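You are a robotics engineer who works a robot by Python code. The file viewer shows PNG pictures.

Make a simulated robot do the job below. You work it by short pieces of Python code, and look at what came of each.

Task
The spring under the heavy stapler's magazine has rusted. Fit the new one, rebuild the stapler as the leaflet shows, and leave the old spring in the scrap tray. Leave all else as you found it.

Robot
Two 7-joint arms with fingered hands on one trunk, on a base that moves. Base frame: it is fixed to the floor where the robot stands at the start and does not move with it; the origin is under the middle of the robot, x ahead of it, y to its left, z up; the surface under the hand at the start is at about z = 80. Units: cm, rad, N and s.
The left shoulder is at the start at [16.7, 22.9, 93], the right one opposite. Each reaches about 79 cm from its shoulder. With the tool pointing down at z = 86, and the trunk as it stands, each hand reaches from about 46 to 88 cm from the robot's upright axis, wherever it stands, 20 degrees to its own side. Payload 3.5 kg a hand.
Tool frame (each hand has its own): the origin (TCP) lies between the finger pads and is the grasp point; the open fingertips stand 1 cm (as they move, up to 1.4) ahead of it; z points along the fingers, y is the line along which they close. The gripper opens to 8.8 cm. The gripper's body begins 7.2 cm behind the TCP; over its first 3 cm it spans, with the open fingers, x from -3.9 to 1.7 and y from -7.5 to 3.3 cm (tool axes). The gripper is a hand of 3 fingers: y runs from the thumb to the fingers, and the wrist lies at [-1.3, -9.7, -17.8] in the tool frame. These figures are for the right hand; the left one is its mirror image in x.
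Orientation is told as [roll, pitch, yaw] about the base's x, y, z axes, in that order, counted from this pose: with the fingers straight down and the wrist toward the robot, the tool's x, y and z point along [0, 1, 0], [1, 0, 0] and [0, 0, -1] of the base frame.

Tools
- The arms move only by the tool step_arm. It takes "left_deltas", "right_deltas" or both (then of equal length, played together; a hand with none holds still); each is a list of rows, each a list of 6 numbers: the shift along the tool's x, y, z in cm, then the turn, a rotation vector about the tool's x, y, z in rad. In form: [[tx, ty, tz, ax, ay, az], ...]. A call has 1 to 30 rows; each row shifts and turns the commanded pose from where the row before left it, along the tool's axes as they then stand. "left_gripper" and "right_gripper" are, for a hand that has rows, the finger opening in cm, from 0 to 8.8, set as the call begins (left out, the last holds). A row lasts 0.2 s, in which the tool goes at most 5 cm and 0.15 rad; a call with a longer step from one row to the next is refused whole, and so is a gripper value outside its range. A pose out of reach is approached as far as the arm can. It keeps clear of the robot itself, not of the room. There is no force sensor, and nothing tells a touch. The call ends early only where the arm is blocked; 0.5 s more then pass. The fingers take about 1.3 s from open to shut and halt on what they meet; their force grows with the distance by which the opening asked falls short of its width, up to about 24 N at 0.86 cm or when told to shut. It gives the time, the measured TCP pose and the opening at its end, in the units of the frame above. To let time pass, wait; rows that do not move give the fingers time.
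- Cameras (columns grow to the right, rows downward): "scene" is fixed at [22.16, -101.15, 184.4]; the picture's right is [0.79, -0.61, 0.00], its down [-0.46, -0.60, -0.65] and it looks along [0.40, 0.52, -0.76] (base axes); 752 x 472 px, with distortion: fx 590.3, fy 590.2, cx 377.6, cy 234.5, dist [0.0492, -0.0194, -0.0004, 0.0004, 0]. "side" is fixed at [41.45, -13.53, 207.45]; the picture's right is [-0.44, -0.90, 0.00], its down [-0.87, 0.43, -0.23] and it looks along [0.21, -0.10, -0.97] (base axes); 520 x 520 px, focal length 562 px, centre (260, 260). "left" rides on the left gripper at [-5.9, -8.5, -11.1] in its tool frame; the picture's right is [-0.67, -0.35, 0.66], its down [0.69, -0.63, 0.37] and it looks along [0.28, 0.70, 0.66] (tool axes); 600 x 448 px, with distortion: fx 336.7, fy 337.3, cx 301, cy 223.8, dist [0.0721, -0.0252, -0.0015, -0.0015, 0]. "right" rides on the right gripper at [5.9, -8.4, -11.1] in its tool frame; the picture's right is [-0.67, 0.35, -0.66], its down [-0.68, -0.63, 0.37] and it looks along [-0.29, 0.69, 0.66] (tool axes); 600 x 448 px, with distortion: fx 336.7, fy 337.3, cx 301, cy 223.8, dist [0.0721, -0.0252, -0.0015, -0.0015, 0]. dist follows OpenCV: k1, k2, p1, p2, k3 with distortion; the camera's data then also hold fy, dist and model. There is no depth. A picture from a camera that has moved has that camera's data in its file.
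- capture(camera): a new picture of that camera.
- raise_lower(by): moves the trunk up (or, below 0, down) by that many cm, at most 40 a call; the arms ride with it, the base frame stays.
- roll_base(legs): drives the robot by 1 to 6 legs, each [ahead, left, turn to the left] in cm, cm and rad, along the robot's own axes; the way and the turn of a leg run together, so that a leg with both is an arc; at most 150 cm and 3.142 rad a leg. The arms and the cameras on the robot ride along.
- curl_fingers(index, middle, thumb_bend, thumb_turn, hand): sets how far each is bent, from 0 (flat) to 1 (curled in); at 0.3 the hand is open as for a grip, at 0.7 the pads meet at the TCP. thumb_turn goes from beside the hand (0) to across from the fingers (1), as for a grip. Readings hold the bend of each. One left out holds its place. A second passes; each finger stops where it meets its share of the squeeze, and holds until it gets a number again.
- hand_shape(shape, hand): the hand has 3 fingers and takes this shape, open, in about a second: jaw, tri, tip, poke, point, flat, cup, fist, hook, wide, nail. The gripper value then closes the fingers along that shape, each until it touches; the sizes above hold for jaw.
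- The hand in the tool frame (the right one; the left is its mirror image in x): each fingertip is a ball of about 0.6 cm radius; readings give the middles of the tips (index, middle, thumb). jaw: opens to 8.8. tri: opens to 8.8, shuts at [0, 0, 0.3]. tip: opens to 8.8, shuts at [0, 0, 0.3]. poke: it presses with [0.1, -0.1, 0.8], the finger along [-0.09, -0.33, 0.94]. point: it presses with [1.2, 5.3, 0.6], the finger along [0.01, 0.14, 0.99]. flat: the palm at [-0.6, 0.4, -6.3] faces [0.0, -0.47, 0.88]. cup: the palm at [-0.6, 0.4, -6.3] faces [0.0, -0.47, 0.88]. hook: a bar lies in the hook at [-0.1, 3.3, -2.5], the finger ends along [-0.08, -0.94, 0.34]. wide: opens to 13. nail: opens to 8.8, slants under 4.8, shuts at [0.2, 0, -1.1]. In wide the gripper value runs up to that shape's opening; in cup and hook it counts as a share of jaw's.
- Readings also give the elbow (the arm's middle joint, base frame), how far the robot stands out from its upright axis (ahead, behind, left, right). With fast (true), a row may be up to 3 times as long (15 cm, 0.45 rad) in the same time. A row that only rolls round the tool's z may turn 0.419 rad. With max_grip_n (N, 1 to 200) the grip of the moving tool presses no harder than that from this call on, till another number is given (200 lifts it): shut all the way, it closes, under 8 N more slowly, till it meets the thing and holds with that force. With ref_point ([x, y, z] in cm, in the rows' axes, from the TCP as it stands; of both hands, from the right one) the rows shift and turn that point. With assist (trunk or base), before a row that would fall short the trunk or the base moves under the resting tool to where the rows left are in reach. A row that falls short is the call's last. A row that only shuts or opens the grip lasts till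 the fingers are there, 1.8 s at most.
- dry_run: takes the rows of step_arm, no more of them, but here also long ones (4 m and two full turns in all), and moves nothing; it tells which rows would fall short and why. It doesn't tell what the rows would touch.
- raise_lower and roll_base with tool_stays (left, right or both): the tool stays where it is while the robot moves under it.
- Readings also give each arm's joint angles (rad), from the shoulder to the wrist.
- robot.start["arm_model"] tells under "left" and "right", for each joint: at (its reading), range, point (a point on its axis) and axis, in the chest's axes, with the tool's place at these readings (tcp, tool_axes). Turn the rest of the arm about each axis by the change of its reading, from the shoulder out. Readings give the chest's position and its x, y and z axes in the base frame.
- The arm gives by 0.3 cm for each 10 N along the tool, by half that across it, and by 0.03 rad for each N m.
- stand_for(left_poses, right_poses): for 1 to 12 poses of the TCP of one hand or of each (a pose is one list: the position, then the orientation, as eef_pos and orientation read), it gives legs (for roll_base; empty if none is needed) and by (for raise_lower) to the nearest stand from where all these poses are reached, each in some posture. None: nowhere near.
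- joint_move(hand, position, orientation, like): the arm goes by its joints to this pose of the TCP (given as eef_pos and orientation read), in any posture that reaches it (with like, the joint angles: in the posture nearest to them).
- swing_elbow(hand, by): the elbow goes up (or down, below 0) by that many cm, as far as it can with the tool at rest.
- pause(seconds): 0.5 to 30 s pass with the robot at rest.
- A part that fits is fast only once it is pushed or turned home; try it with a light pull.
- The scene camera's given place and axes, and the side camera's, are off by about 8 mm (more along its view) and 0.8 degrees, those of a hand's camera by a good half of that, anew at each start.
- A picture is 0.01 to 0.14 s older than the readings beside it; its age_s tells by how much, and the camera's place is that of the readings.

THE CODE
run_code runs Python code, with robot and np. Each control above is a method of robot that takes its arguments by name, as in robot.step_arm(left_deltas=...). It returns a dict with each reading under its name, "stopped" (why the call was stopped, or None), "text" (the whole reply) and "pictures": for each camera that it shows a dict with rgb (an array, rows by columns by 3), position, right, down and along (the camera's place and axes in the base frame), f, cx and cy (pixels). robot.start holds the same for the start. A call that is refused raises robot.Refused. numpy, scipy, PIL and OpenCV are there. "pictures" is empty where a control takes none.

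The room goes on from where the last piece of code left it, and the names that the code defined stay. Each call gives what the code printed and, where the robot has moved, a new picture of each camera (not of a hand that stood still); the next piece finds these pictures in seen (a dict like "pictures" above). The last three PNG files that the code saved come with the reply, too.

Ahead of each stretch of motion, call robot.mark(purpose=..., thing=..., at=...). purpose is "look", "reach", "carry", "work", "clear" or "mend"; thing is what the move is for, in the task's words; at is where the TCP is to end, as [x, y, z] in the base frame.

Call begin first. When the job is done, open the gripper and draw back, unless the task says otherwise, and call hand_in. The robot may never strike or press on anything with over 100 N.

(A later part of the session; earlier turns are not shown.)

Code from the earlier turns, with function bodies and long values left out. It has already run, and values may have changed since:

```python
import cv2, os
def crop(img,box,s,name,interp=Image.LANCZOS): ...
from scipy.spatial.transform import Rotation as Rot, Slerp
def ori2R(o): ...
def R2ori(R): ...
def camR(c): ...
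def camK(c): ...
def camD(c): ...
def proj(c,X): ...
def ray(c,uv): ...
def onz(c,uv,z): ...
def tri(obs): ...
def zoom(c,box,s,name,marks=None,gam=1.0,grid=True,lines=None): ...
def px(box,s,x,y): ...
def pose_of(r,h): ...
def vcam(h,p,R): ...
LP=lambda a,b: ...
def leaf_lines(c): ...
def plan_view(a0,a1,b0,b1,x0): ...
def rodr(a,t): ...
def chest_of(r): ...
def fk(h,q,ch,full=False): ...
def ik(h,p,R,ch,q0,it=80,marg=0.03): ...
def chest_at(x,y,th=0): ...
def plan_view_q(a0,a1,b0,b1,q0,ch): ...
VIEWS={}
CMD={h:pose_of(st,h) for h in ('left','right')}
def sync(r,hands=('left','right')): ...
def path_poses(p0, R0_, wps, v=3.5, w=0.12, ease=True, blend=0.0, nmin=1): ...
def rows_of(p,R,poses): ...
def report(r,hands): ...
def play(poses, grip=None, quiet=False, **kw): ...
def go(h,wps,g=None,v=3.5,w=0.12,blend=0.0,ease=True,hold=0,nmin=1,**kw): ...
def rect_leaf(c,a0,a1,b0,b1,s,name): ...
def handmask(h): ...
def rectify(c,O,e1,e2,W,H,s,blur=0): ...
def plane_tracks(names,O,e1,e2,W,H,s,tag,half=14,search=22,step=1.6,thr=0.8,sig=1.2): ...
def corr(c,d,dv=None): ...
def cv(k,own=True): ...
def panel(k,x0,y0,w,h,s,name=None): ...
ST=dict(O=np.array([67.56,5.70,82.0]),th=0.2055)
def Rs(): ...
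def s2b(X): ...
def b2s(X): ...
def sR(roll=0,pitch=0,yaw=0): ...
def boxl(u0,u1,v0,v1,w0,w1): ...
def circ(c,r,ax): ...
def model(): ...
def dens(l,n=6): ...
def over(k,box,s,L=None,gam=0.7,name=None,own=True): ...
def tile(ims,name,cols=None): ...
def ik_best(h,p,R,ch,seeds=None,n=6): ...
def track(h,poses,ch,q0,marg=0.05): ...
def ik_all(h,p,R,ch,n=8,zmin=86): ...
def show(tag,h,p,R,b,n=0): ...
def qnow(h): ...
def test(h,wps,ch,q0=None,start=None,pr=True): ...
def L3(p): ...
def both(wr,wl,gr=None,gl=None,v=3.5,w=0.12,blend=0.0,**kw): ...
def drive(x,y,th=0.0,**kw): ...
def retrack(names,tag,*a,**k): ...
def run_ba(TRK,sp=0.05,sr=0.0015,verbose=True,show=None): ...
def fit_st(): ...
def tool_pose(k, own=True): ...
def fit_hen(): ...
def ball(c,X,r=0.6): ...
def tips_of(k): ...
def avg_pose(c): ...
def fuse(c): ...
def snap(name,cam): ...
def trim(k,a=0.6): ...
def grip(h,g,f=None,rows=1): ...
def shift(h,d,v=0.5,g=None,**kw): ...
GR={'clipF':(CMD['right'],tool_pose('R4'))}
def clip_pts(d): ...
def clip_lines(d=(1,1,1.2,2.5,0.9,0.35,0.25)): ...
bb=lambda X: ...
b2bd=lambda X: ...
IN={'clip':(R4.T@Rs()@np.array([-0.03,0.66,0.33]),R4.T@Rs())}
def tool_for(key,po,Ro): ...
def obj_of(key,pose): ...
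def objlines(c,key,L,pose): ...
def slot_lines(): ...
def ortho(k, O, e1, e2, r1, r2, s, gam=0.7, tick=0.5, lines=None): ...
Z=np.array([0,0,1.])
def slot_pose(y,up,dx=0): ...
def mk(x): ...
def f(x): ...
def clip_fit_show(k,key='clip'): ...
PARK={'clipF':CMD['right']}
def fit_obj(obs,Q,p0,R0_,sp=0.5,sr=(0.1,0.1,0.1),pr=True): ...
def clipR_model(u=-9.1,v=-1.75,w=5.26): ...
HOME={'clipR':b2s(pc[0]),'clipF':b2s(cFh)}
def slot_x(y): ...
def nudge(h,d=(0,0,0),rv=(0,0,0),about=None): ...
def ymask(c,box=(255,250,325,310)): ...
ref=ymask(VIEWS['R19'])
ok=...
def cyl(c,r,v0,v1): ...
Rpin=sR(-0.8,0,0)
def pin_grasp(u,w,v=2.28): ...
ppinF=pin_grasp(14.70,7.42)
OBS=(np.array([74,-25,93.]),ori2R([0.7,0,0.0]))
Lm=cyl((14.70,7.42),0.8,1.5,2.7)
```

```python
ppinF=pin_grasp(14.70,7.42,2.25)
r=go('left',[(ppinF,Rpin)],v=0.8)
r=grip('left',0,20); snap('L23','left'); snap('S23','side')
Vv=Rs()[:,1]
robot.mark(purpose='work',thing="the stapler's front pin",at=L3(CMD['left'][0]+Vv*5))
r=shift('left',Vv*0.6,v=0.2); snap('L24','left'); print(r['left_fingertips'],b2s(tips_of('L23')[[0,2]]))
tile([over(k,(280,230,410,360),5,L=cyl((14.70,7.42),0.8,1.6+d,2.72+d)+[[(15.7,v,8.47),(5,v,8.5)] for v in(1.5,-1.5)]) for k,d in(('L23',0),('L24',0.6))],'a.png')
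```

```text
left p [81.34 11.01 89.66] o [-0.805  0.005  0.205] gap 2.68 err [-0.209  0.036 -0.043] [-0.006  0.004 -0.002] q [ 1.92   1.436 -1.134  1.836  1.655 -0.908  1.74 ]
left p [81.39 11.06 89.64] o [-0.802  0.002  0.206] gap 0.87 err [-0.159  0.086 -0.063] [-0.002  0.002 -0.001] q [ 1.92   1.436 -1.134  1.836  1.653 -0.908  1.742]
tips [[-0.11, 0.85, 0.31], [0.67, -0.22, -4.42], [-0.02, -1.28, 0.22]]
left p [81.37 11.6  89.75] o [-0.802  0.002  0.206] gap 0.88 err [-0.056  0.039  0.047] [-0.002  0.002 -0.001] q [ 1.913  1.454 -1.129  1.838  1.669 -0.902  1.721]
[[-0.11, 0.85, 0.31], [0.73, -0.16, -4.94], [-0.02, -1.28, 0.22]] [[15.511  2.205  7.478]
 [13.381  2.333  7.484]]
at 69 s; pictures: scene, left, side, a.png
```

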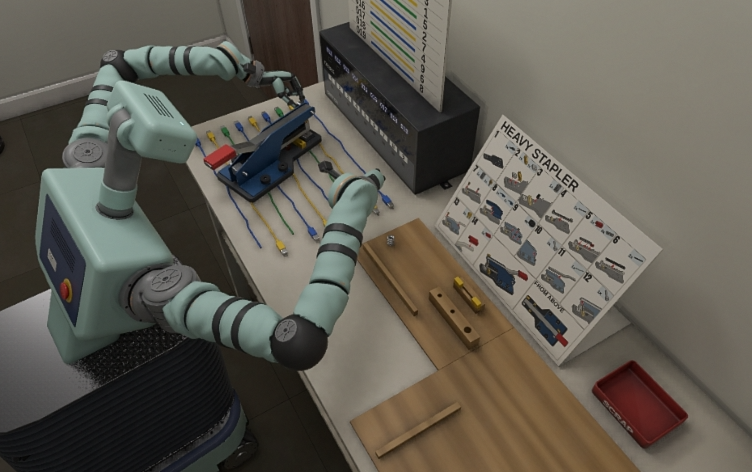

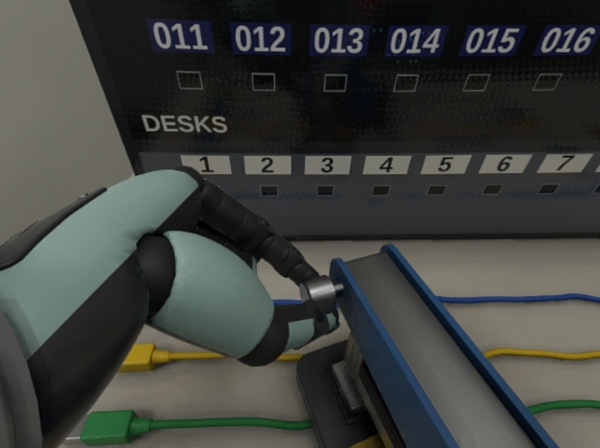

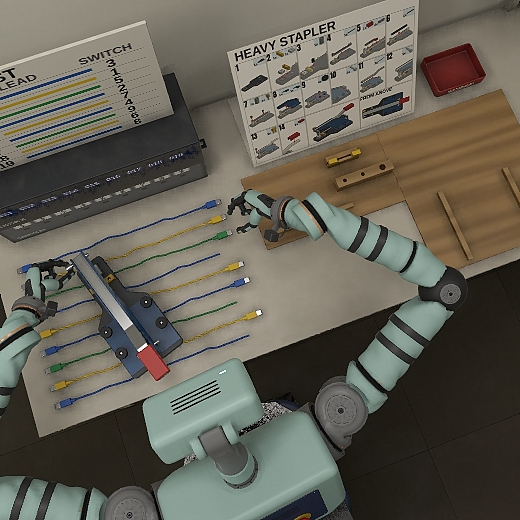

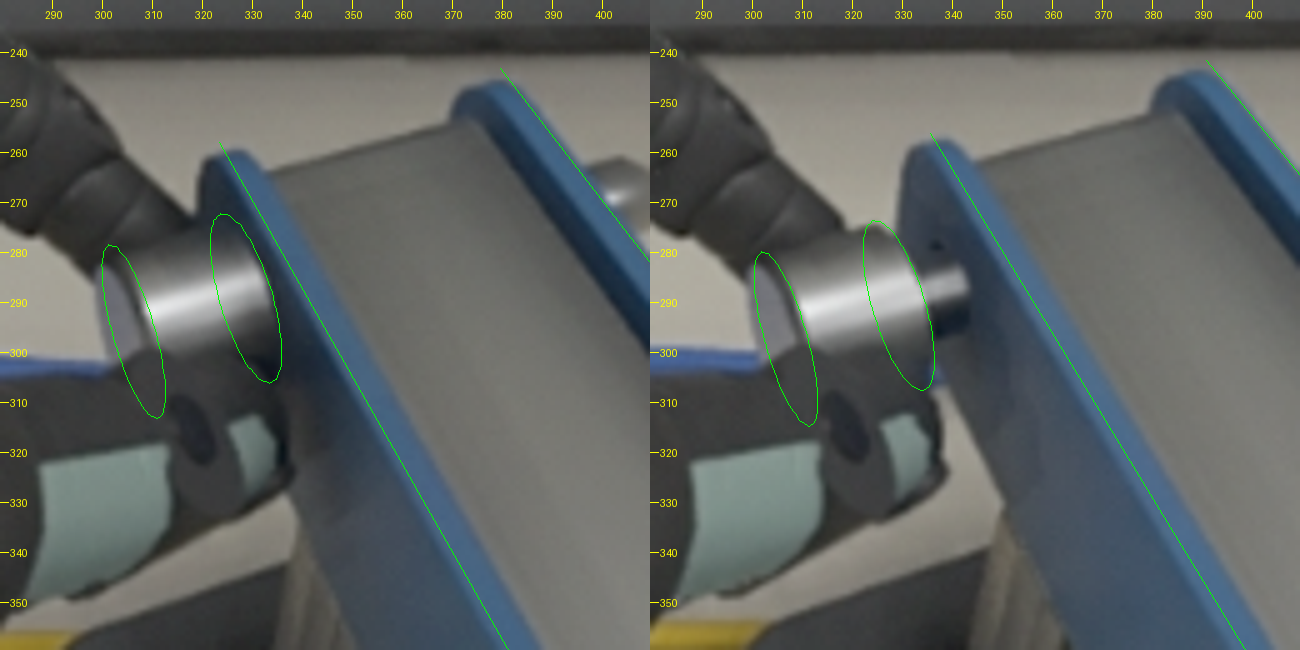

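```python
r=shift('left',Vv*4.3,v=0.8); snap('L25','left'); GR['pinF']=tool_pose('L23')
p,R=tool_pose('L23'); 
Rpo=Rs()@Rot.from_euler('x',np.pi/2).as_matrix()  # pin frame: z from head to tip (-v)
print(Rpo[:,2],Vv)
IN['pin']=(R.T@(s2b((14.70,1.6,7.42))-p),R.T@Rpo); print(IN['pin'][0])
def pin_lines(): return [circ((0,0,z),r_,2) for z,r_ in((-1.12,0.8),(0,0.8),(0,0.4),(3.1,0.4),(3.7,0.4),(4.35,0.33))]
c=cv('L25')
tile([zoom(c,(285,230,465,330),7,None,gam=0.6),zoom(c,(285,230,465,330),7,None,gam=0.6,lines=objlines(c,'pin',pin_lines(),tool_pose('L25'))+[proj(c,s2b(circ((14.7,1.5,7.42),0.45,1)))])],'a.png',1)
```

```text
left p [80.39 15.29 89.75] o [-0.804  0.003  0.2  ] gap 0.83 err [-0.153 -0.479  0.047] [-0.005  0.002 -0.007] q [ 1.855  1.559 -1.098  1.848  1.778 -0.853  1.569]
[ 0.205 -0.979  0.   ] [-0.205  0.979  0.   ]
[-0.486  0.04   0.788]
at 70 s; pictures: scene, left, side, a.png
```

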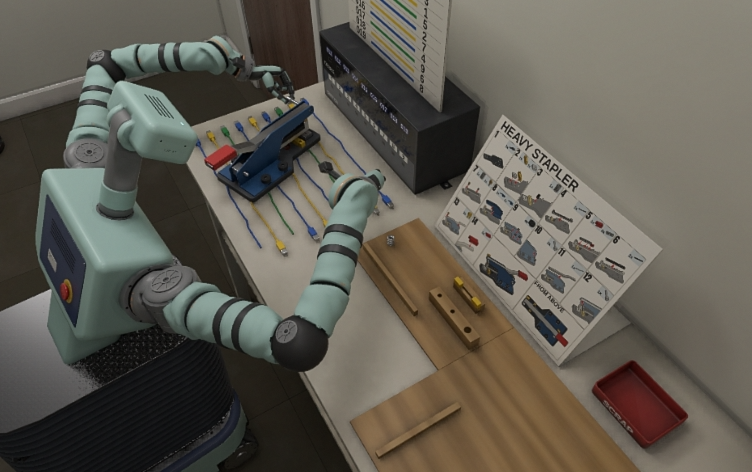

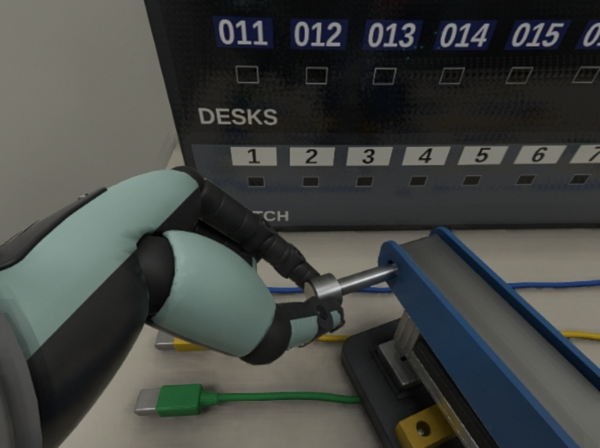

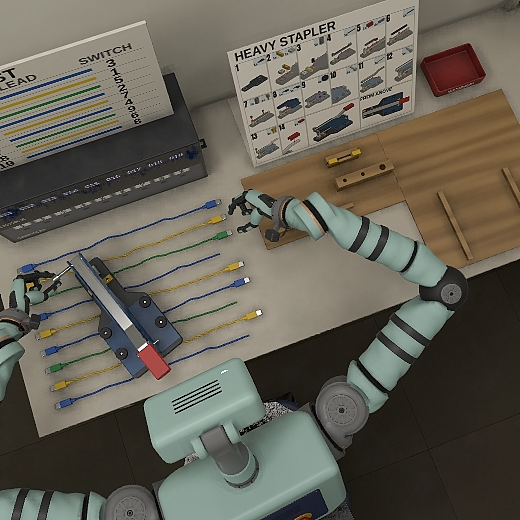

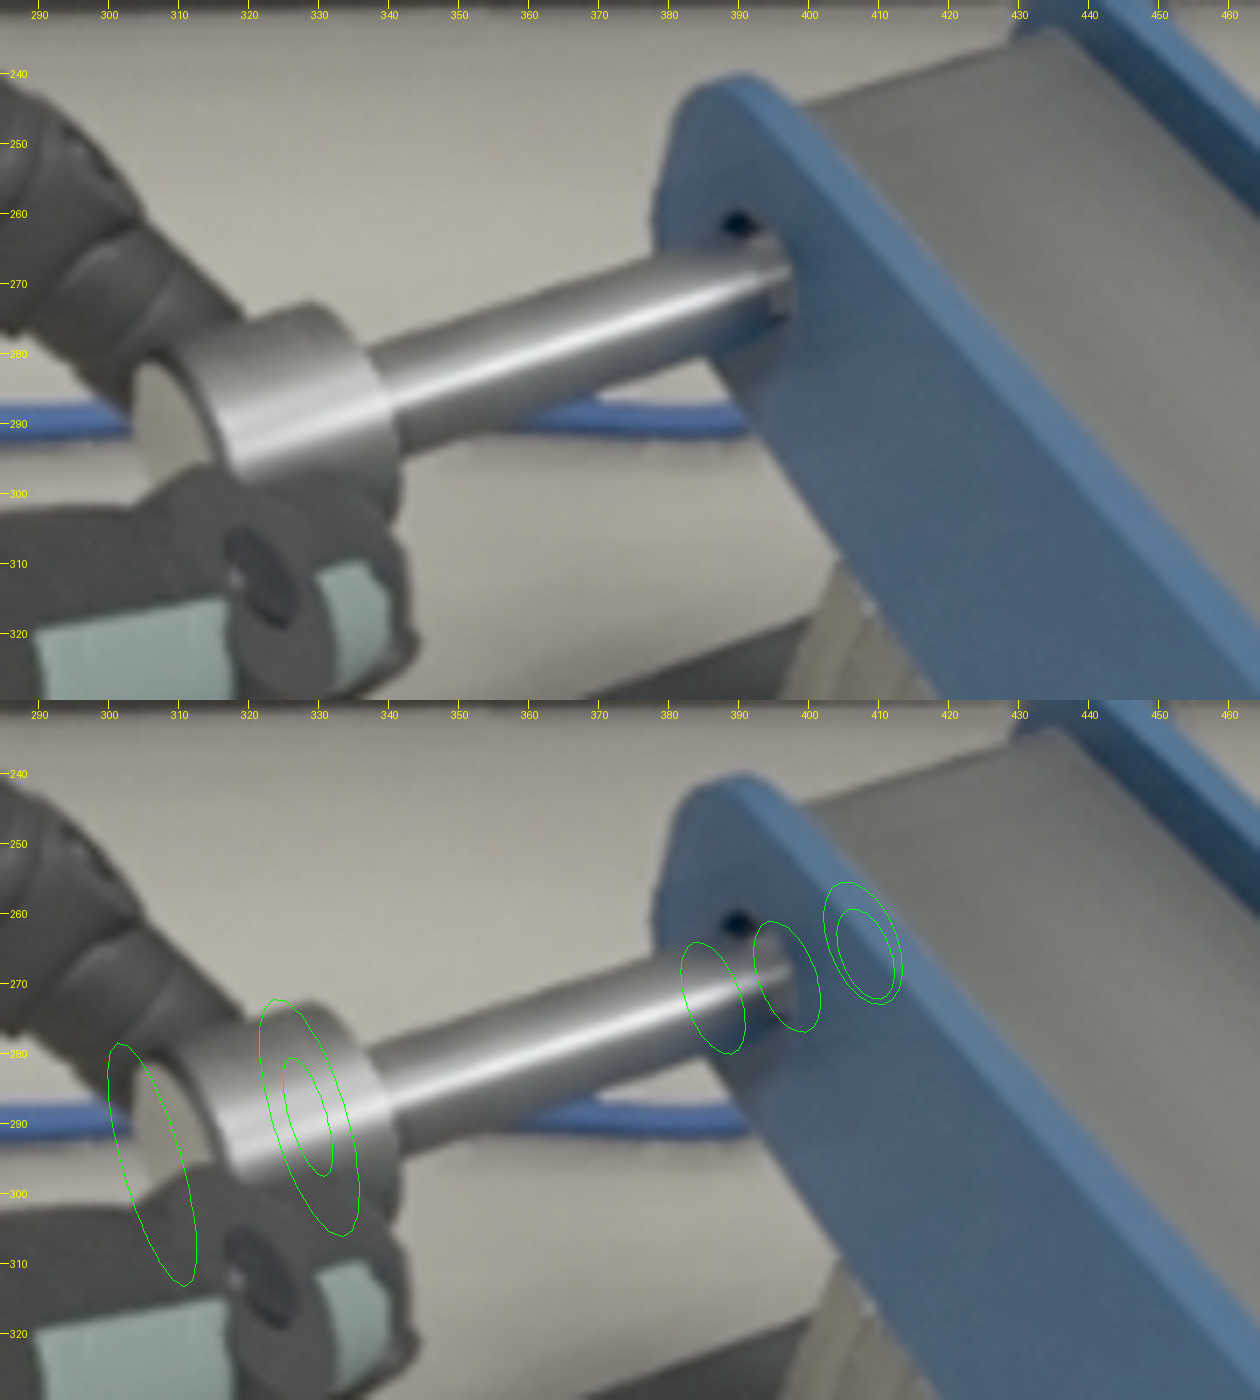

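```python
robot.mark(purpose='mend',thing="the stapler's front pin",at=L3(CMD['left'][0]-Vv*0.7))
r=shift('left',-Vv*0.75,v=0.3); snap('L26','left'); snap('S26','side'); snap('C26','scene'); print(r['left_fingertips'])
def blob(c,uv,r=3,dark=False):
    g=cv2.cvtColor(c['rgb'],cv2.COLOR_RGB2GRAY).astype(float)
    for _ in range(3):
        x,y=np.round(uv).astype(int); W=g[y-r:y+r+1,x-r:x+r+1]; W=-W if dark else W; W=np.maximum(W-(W.min()+0.4*(W.max()-W.min())),0)
        yy,xx=np.mgrid[-r:r+1,-r:r+1]; uv=np.array([x+(W*xx).sum()/W.sum(),y+(W*yy).sum()/W.sum()])
    return uv
ST0=dict(ST); NUT=np.array([(0,-5.4,1.3),(-5.8,-5.4,1.3),(0,5.4,1.3),(-5.8,5.4,1.3)])
n0=np.array([onz(cv('S0'),blob(cv('S0'),uv),83.4) for uv in proj(cv('S0'),s2b(NUT))])
def nuts_now(k):
    n1=np.array([onz(cv(k),blob(cv(k),uv,4),83.4) for uv in proj(cv(k),s2b(NUT))]); return n1
n1=nuts_now('S26'); print(n1-n0)
def rigid2(a,b):
    ca,cb=a.mean(0),b.mean(0); A=(a-ca)[:,:2];B=(b-cb)[:,:2]; th=np.arctan2((A[:,0]*B[:,1]-A[:,1]*B[:,0]).sum(),(A*B).sum()); Q=Rot.from_euler('z',th).as_matrix()
    return th,lambda X:(np.array(X)-ca)@Q.T+cb
th,T=rigid2(n0,n1); ST['O']=T(ST0['O']); ST['th']=ST0['th']+th; print(ST,th)
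c=cv('L26')
zoom(c,(285,230,465,330),7,'a.png',gam=0.5,lines=objlines(c,'pin',pin_lines()[:2],tool_pose('L26'))+[proj(c,s2b(circ((14.7,1.5,7.42),0.45,1)))])
```

```text
left p [80.68 15.   89.69] o [-0.804  0.004  0.205] gap 0.78 err [-0.017 -0.035 -0.013] [-0.005  0.003 -0.002] q [ 1.861  1.545 -1.1    1.845  1.761 -0.862  1.592]
[[-0.05, 0.88, 0.45], [0.73, -0.16, -4.94], [-0.11, -1.34, 0.25]]
[[ 0.137  0.222  0.   ]
 [ 0.206  0.033  0.   ]
 [-0.103  0.125  0.   ]
 [-0.167 -0.031  0.   ]]
{'O': array([67.596,  5.719, 82.094]), 'th': np.float64(0.23600504665056762)} 0.029243121637503332
at 71 s; pictures: scene, side, a.png
```

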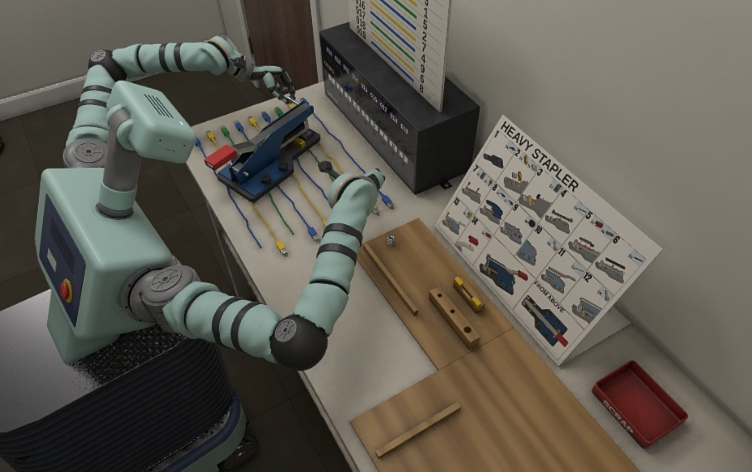

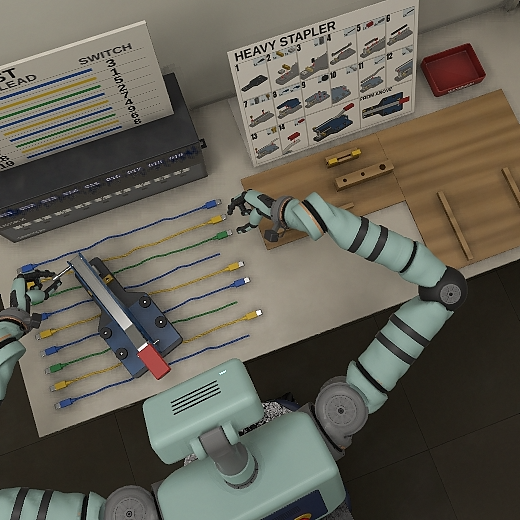

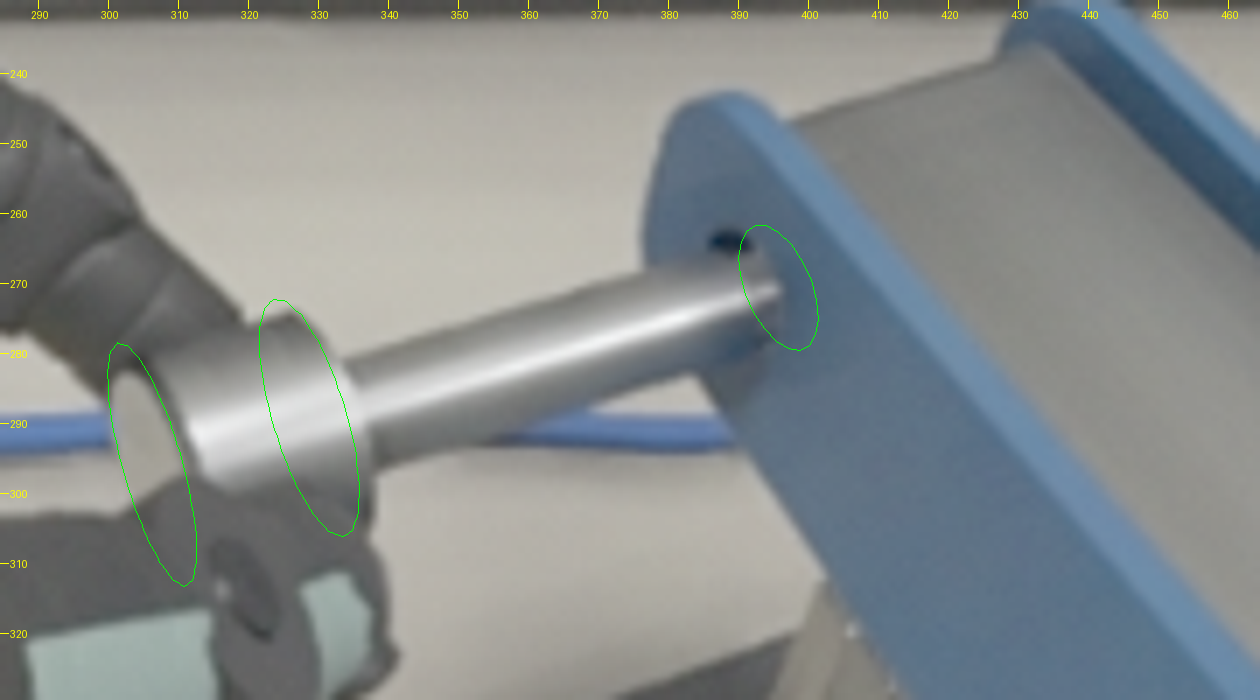

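```python
Uu,Vv=Rs()[:,0],Rs()[:,1]
def patch_shift(c0,c1,box,s=8):
    g=lambda c:cv2.cvtColor(c['rgb'],cv2.COLOR_RGB2GRAY).astype(np.float32)
    T=g(c0)[box[1]:box[3],box[0]:box[2]]; W=g(c1)[box[1]-s:box[3]+s,box[0]-s:box[2]+s]
    Rm=cv2.matchTemplate(W,T,cv2.TM_CCOEFF_NORMED); _,mx,_,(i,j)=cv2.minMaxLoc(Rm); d=np.array([i,j],float)
    if 0<i<2*s: d[0]+=0.5*(Rm[j,i-1]-Rm[j,i+1])/(Rm[j,i-1]-2*mx+Rm[j,i+1])
    if 0<j<2*s: d[1]+=0.5*(Rm[j-1,i]-Rm[j+1,i])/(Rm[j-1,i]-2*mx+Rm[j+1,i])
    return np.r_[d-s,mx].round(2)
r=shift('left',Uu*0.13+Z*0.03,v=0.2,quiet=True); snap('L27','left')
HB=(302,278,334,298)
print(patch_shift(VIEWS['L26'],VIEWS['L27'],HB))
ims=[zoom(cv('L27'),(355,240,425,300),7,None,gam=0.5)]
for i in range(3):
    r=shift('left',Vv*0.3,v=0.2,quiet=True); k='L28_%d'%i; snap(k,'left'); d=patch_shift(VIEWS['L26'],VIEWS[k],HB); e=(tool_pose(k)[0]-CMD['left'][0])@Vv
    print(d,round(e,2)); ims.append(zoom(cv(k),(355,240,425,300),7,None,gam=0.5))
    if d[0]>1.5: break
tile(ims,'a.png')
```

```text
[-0.74  0.18  0.99]
[0.61 0.04 0.99] -0.28
[ 1.44 -0.38  0.99] -0.51
[ 2.79 -0.86  1.  ] -0.42
at 74 s; pictures: scene, left, side, a.png
```

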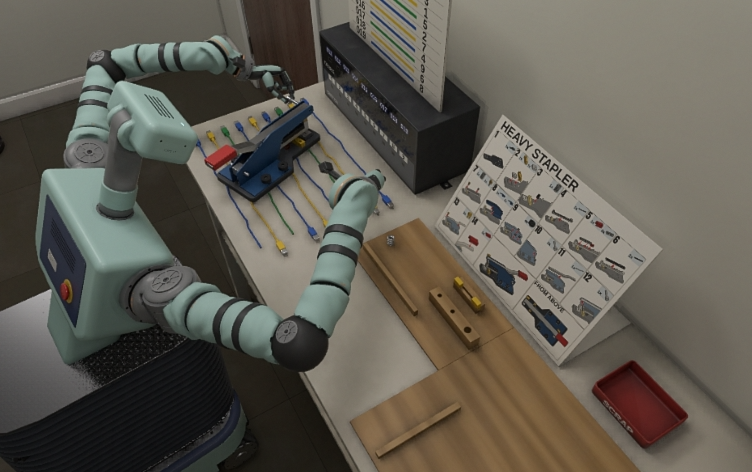

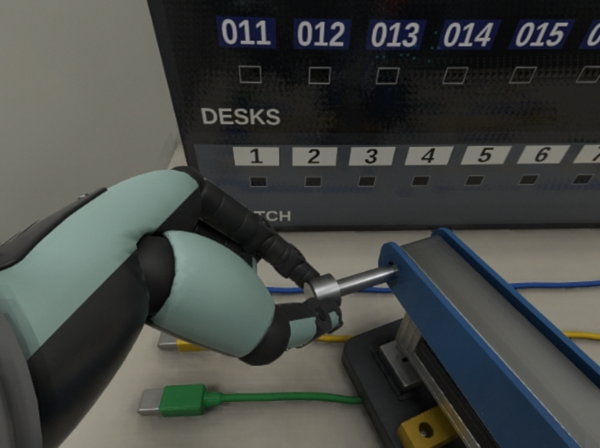

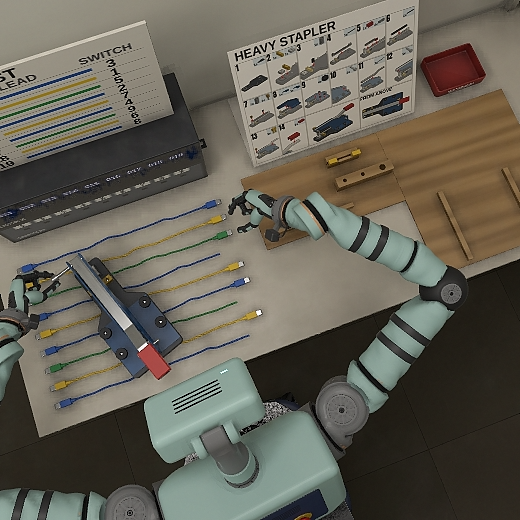

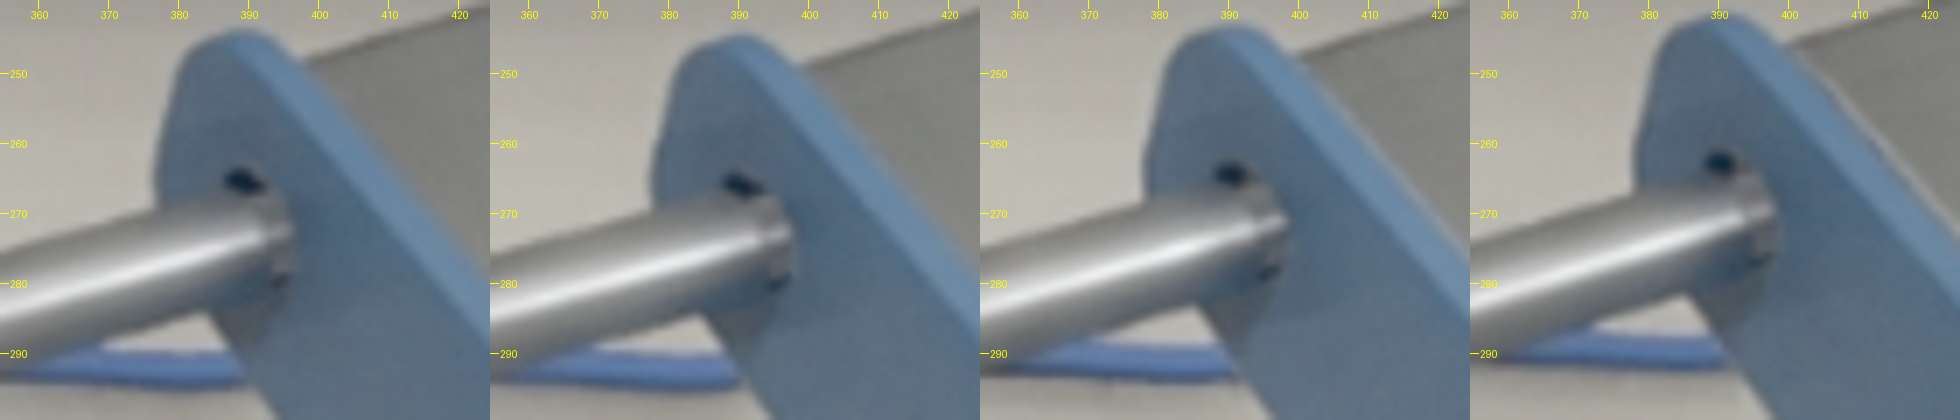

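```python
snap('S28','side'); snap('C28','scene'); snap('R28','right')
ST1=dict(ST)
n1=nuts_now('S28'); th,T=rigid2(n0,n1); ST2=dict(O=T(ST0['O']),th=ST0['th']+th); print(ST2)
def with_st(s,f):
    keep=dict(ST); ST.update(s)
    try: return f()
    finally: ST.update(keep)
def top(k,w,r1=(2.5,-2.5),r2=(17,12),s=90): return ortho(k,s2b((0,0,w)),Rs()[:,1],Rs()[:,0],r1,r2,s,gam=0.6)
ims=[with_st(s,lambda:top(k,8.2)) for k,s in(('L22',ST0),('L24',ST0),('L26',ST1),('L28_2',ST2))]
def rear(k): return ortho(k,s2b((0,-1.6,0)),Rs()[:,0],Z,(-18,-8),(13,3),45,gam=0.6,tick=1)
def front(k): return ortho(k,s2b((0,-1.6,0)),Rs()[:,0],Z,(7,17),(12,2),45,gam=0.6,tick=1)
ims+=[with_st(s,lambda:f(k)) for f in(rear,front) for k,s in(('C14',ST0),('C28',ST2))]
tile(ims,'a.png',4)
```

```text
{'O': array([67.613,  5.754, 82.094]), 'th': np.float64(0.23938214028089336)}
at 74 s; pictures: a.png
```

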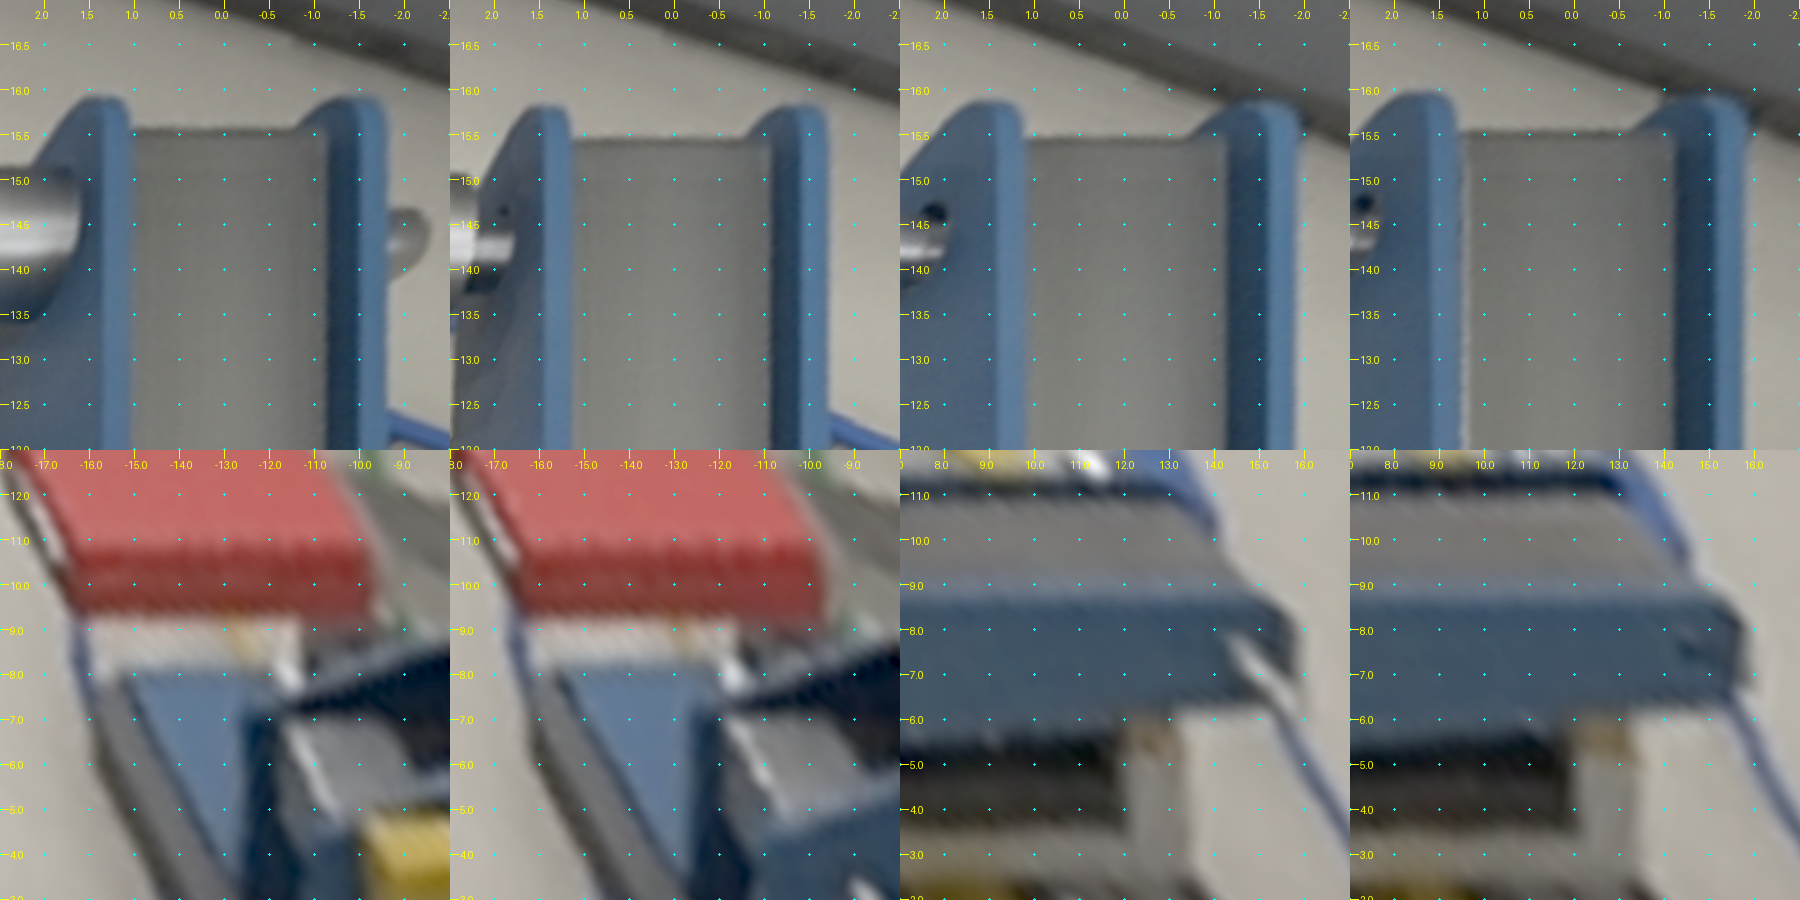

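```python
ST.update(ST2); Uu,Vv=Rs()[:,0],Rs()[:,1]; Dn=-0.57*Uu+0.82*Z
CB=(377,241,404,256)
def state(k):
    a=patch_shift(VIEWS['L27'],VIEWS[k],HB); b=patch_shift(VIEWS['L27'],VIEWS[k],CB,s=22); e=(tool_pose(k)[0]-CMD['left'][0])
    print(k,'head',a,'cheek',b,'err uvw',(e@Rs()).round(2)); return b[0]-a[0]
p,R=CMD['left']
r=go('left',[(p-Vv*0.95,R),(p-Vv*0.95+Dn*0.17,R)],v=0.3,quiet=True); snap('L29','left'); state('L29')
r=shift('left',Vv*0.5,v=0.2,quiet=True); snap('L30','left'); d=state('L30')
tile([zoom(cv(k),(355,235,425,300),7,None,gam=0.5) for k in('L29','L30')],'a.png')
```

```text
L29 head [-1.15  0.8   0.99] cheek [-2.07  2.8   0.99] err uvw [ 0.05  0.07 -0.03]
L30 head [0.3  0.44 0.98] cheek [-1.57  2.13  0.98] err uvw [-0.04 -0.25  0.05]
at 77 s; pictures: scene, side, a.png
```

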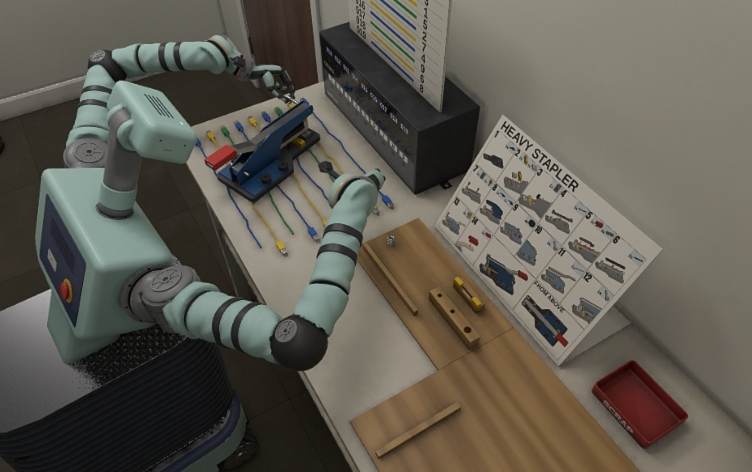

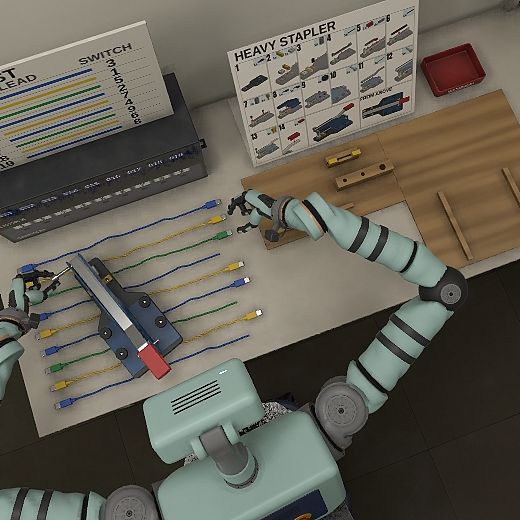

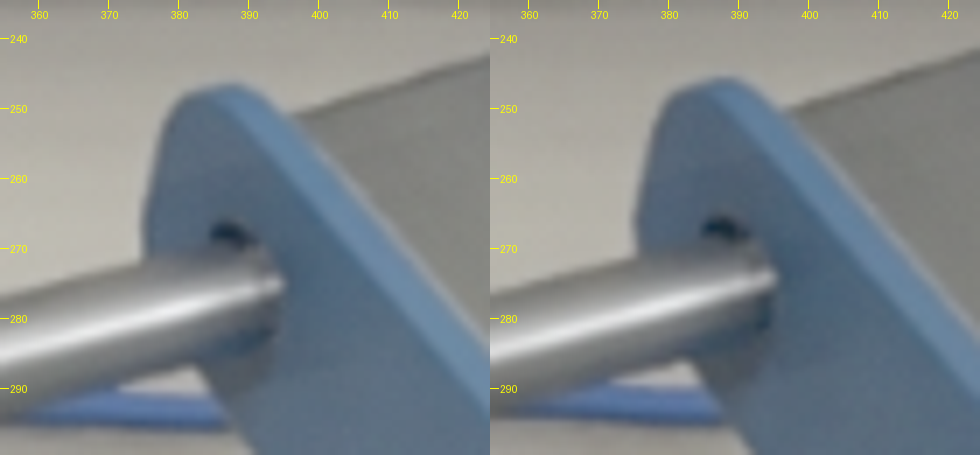

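```python
def prof(k,w,u0=9,u1=13):
    vs=np.arange(2.6,-2.6,-0.02); U,Vg=np.meshgrid(np.linspace(u0,u1,30),vs); c=cv(k)
    uv=proj(c,s2b(np.stack([U,Vg,np.full_like(U,w)],-1).reshape(-1,3))).reshape(*U.shape,2).astype(np.float32)
    im=cv2.remap(c['rgb'].astype(np.float32),uv[...,0],uv[...,1],cv2.INTER_CUBIC).mean(1); b=im[:,2]
    g=np.gradient(b); 
    from scipy.signal import find_peaks
    pk,_=find_peaks(np.abs(g),height=0.8,distance=5); return [(round(vs[i],2),int(np.sign(g[i]))) for i in pk]
for k,s in(('L22',ST0),('L24',ST0),('L25',ST1),('L26',ST1),('L27',ST1),('L28_0',ST1),('L28_2',ST2),('L29',ST2),('L30',ST2)):
    print(k,with_st(s,lambda:prof(k,8.5)))
def face(k,v=1.6): return ortho(k,s2b((0,v,0)),Rs()[:,0],Z,(16.3,13.3),(8.9,5.9),150,gam=0.5)
tile([with_st(s,lambda:face(k)) for k,s in(('L24',ST0),('L26',ST1),('L29',ST2),('L30',ST2))],'a.png')
```

```text
L22 [(np.float64(1.54), 1), (np.float64(1.28), -1), (np.float64(1.16), -1), (np.float64(-0.52), -1), (np.float64(-0.74), -1), (np.float64(-0.88), -1), (np.float64(-0.98), 1), (np.float64(-1.26), 1), (np.float64(-1.56), 1)]
L24 [(np.float64(2.5), 1), (np.float64(1.6), 1), (np.float64(1.36), -1), (np.float64(1.24), -1), (np.float64(1.12), 1), (np.float64(-0.3), -1), (np.float64(-0.52), -1), (np.float64(-0.66), -1), (np.float64(-0.84), -1), (np.float64(-0.94), 1), (np.float64(-1.18), 1), (np.float64(-1.48), 1)]
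L25 [(np.float64(1.68), 1), (np.float64(1.42), -1), (np.float64(1.32), -1), (np.float64(-0.34), -1), (np.float64(-0.44), -1), (np.float64(-0.6), -1), (np.float64(-0.82), -1), (np.float64(-0.94), 1), (np.float64(-1.3), 1), (np.float64(-1.5), -1), (np.float64(-1.6), 1), (np.float64(-1.7), -1)]
L26 [(np.float64(1.64), 1), (np.float64(1.38), -1), (np.float64(1.28), -1), (np.float64(-0.42), -1), (np.float64(-0.6), -1), (np.float64(-0.82), -1), (np.float64(-0.92), 1), (np.float64(-1.28), 1), (np.float64(-1.58), 1), (np.float64(-1.68), -1)]
L27 [(np.float64(1.62), 1), (np.float64(1.38), -1), (np.float64(1.28), -1), (np.float64(-0.4), -1), (np.float64(-0.62), -1), (np.float64(-0.84), -1), (np.float64(-0.94), 1), (np.float64(-1.3), 1), (np.float64(-1.6), 1), (np.float64(-1.72), -1)]
L28_0 [(np.float64(1.62), 1), (np.float64(1.36), -1), (np.float64(1.18), -1), (np.float64(-0.52), -1), (np.float64(-0.68), -1), (np.float64(-0.88), -1), (np.float64(-0.98), 1), (np.float64(-1.34), 1), (np.float64(-1.56), -1), (np.float64(-1.66), 1), (np.float64(-1.76), -1)]
L28_2 [(np.float64(1.8), 1), (np.float64(1.58), -1), (np.float64(1.42), -1), (np.float64(-0.34), -1), (np.float64(-0.58), -1), (np.float64(-0.78), -1), (np.float64(-0.9), 1), (np.float64(-1.26), 1), (np.float64(-1.46), -1), (np.float64(-1.56), 1), (np.float64(-1.66), -1)]
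L29 [(np.float64(1.68), 1), (np.float64(1.46), -1), (np.float64(1.32), -1), (np.float64(-0.48), -1), (np.float64(-0.7), -1), (np.float64(-0.84), -1), (np.float64(-0.96), 1), (np.float64(-1.28), 1), (np.float64(-1.58), 1), (np.float64(-1.68), -1)]
L30 [(np.float64(1.74), 1), (np.float64(1.52), -1), (np.float64(1.38), -1), (np.float64(-0.34), -1), (np.float64(-0.6), -1), (np.float64(-0.82), -1), (np.float64(-0.92), 1), (np.float64(-1.28), 1), (np.float64(-1.48), -1), (np.float64(-1.58), 1), (np.float64(-1.68), -1)]
at 77 s; pictures: a.png
```

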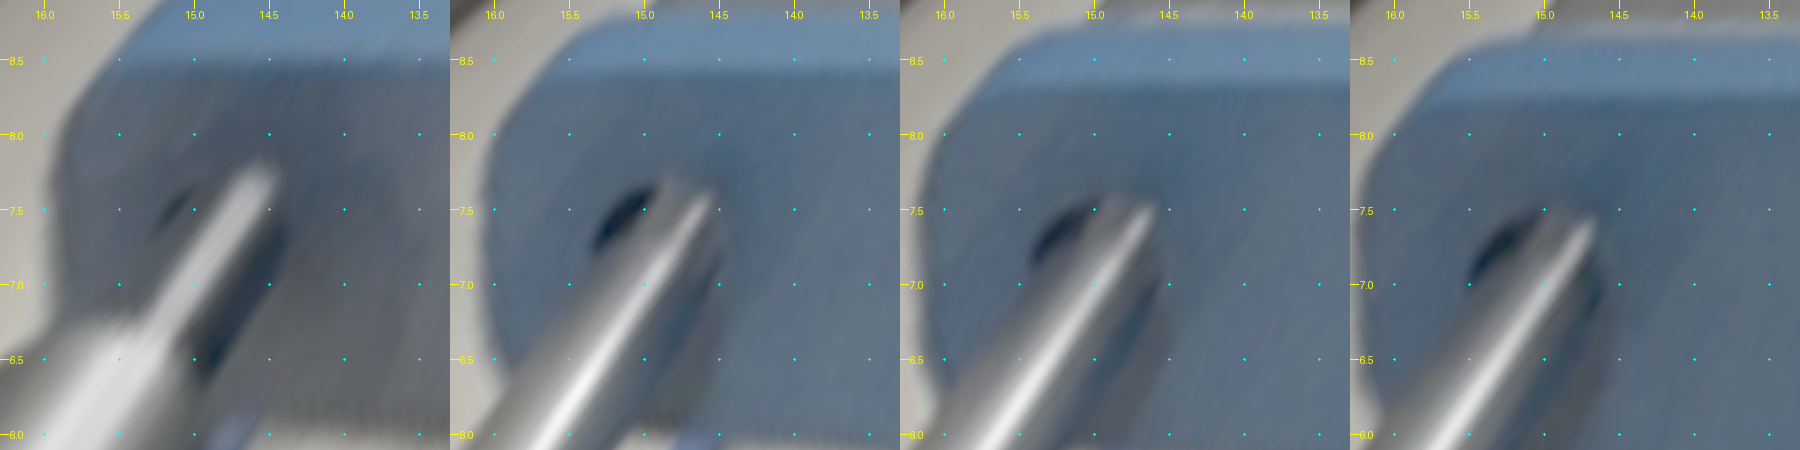

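```python
def spacing(k):
    pr=prof(k,8.5); a=[v for v,s in pr if s>0 and 1.3<v<2.1][0]; b=[v for v,s in pr if s>0 and -1.9<v<-1.4][0]; return round(a-b,2),a,b
r=shift('left',-Vv*0.85,v=0.3,quiet=True); snap('L31','left'); state('L31'); print(spacing('L31'))
r=shift('left',-Vv*0.4,v=0.3,quiet=True); snap('L32','left'); state('L32'); print(spacing('L32'))
tile([zoom(cv(k),(350,235,420,300),7,None,gam=0.5) for k in('L31','L32')],'a.png')
```

```text
L31 head [-2.31  1.25  0.99] cheek [-6.15  4.95  0.98] err uvw [ 0.05  0.19 -0.03]
(np.float64(3.26), np.float64(1.72), np.float64(-1.54))
L32 head [-5.43  2.25  0.97] cheek [-7.63  7.01  0.96] err uvw [0.01 0.45 0.05]
(np.float64(3.26), np.float64(1.68), np.float64(-1.58))
at 78 s; pictures: scene, left, side, a.png
```

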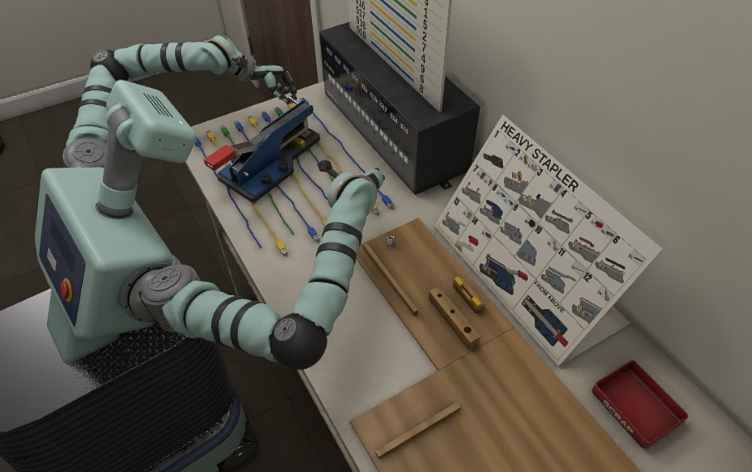

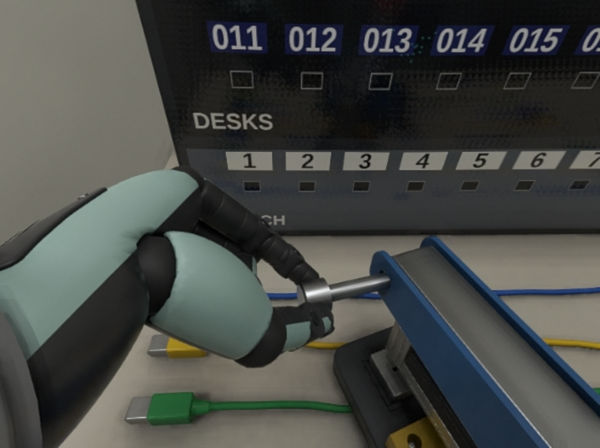

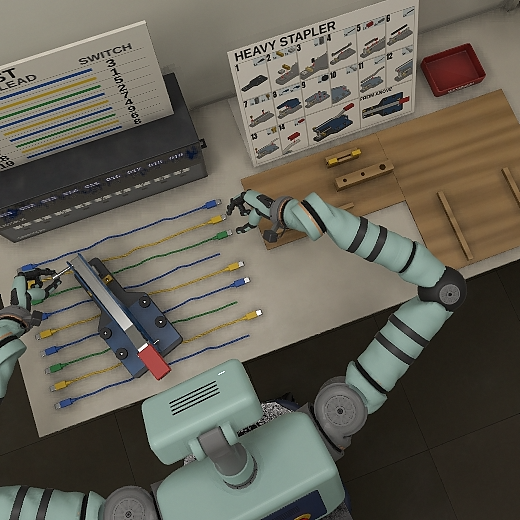

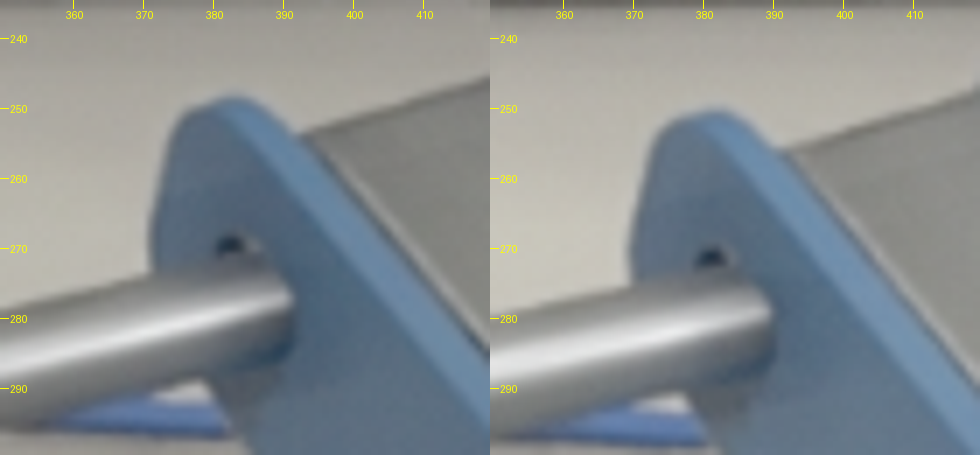

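```python
p,R=CMD['left']
r=go('left',[(p+Vv*0.25+Uu*0.55-Z*0.1,R)],v=0.2,quiet=True); snap('L33','left'); state('L33'); print(spacing('L33'))
r=shift('left',Vv*0.45,v=0.2,quiet=True); snap('L34','left'); state('L34'); print(spacing('L34'))
tile([zoom(cv(k),(290,235,420,320),6,None,gam=0.5) for k in('L33','L34')],'a.png')
```

```text
L33 head [-3.17  1.58  0.94] cheek [-7.45 12.97  0.97] err uvw [-0.03 -0.06  0.18]
(np.float64(3.28), np.float64(1.6), np.float64(-1.68))
L34 head [-1.67  0.29  0.96] cheek [1.89 7.82 0.93] err uvw [-0.08  0.09  0.08]
(np.float64(3.3), np.float64(1.66), np.float64(-1.64))
at 81 s; pictures: scene, left, side, a.png
```

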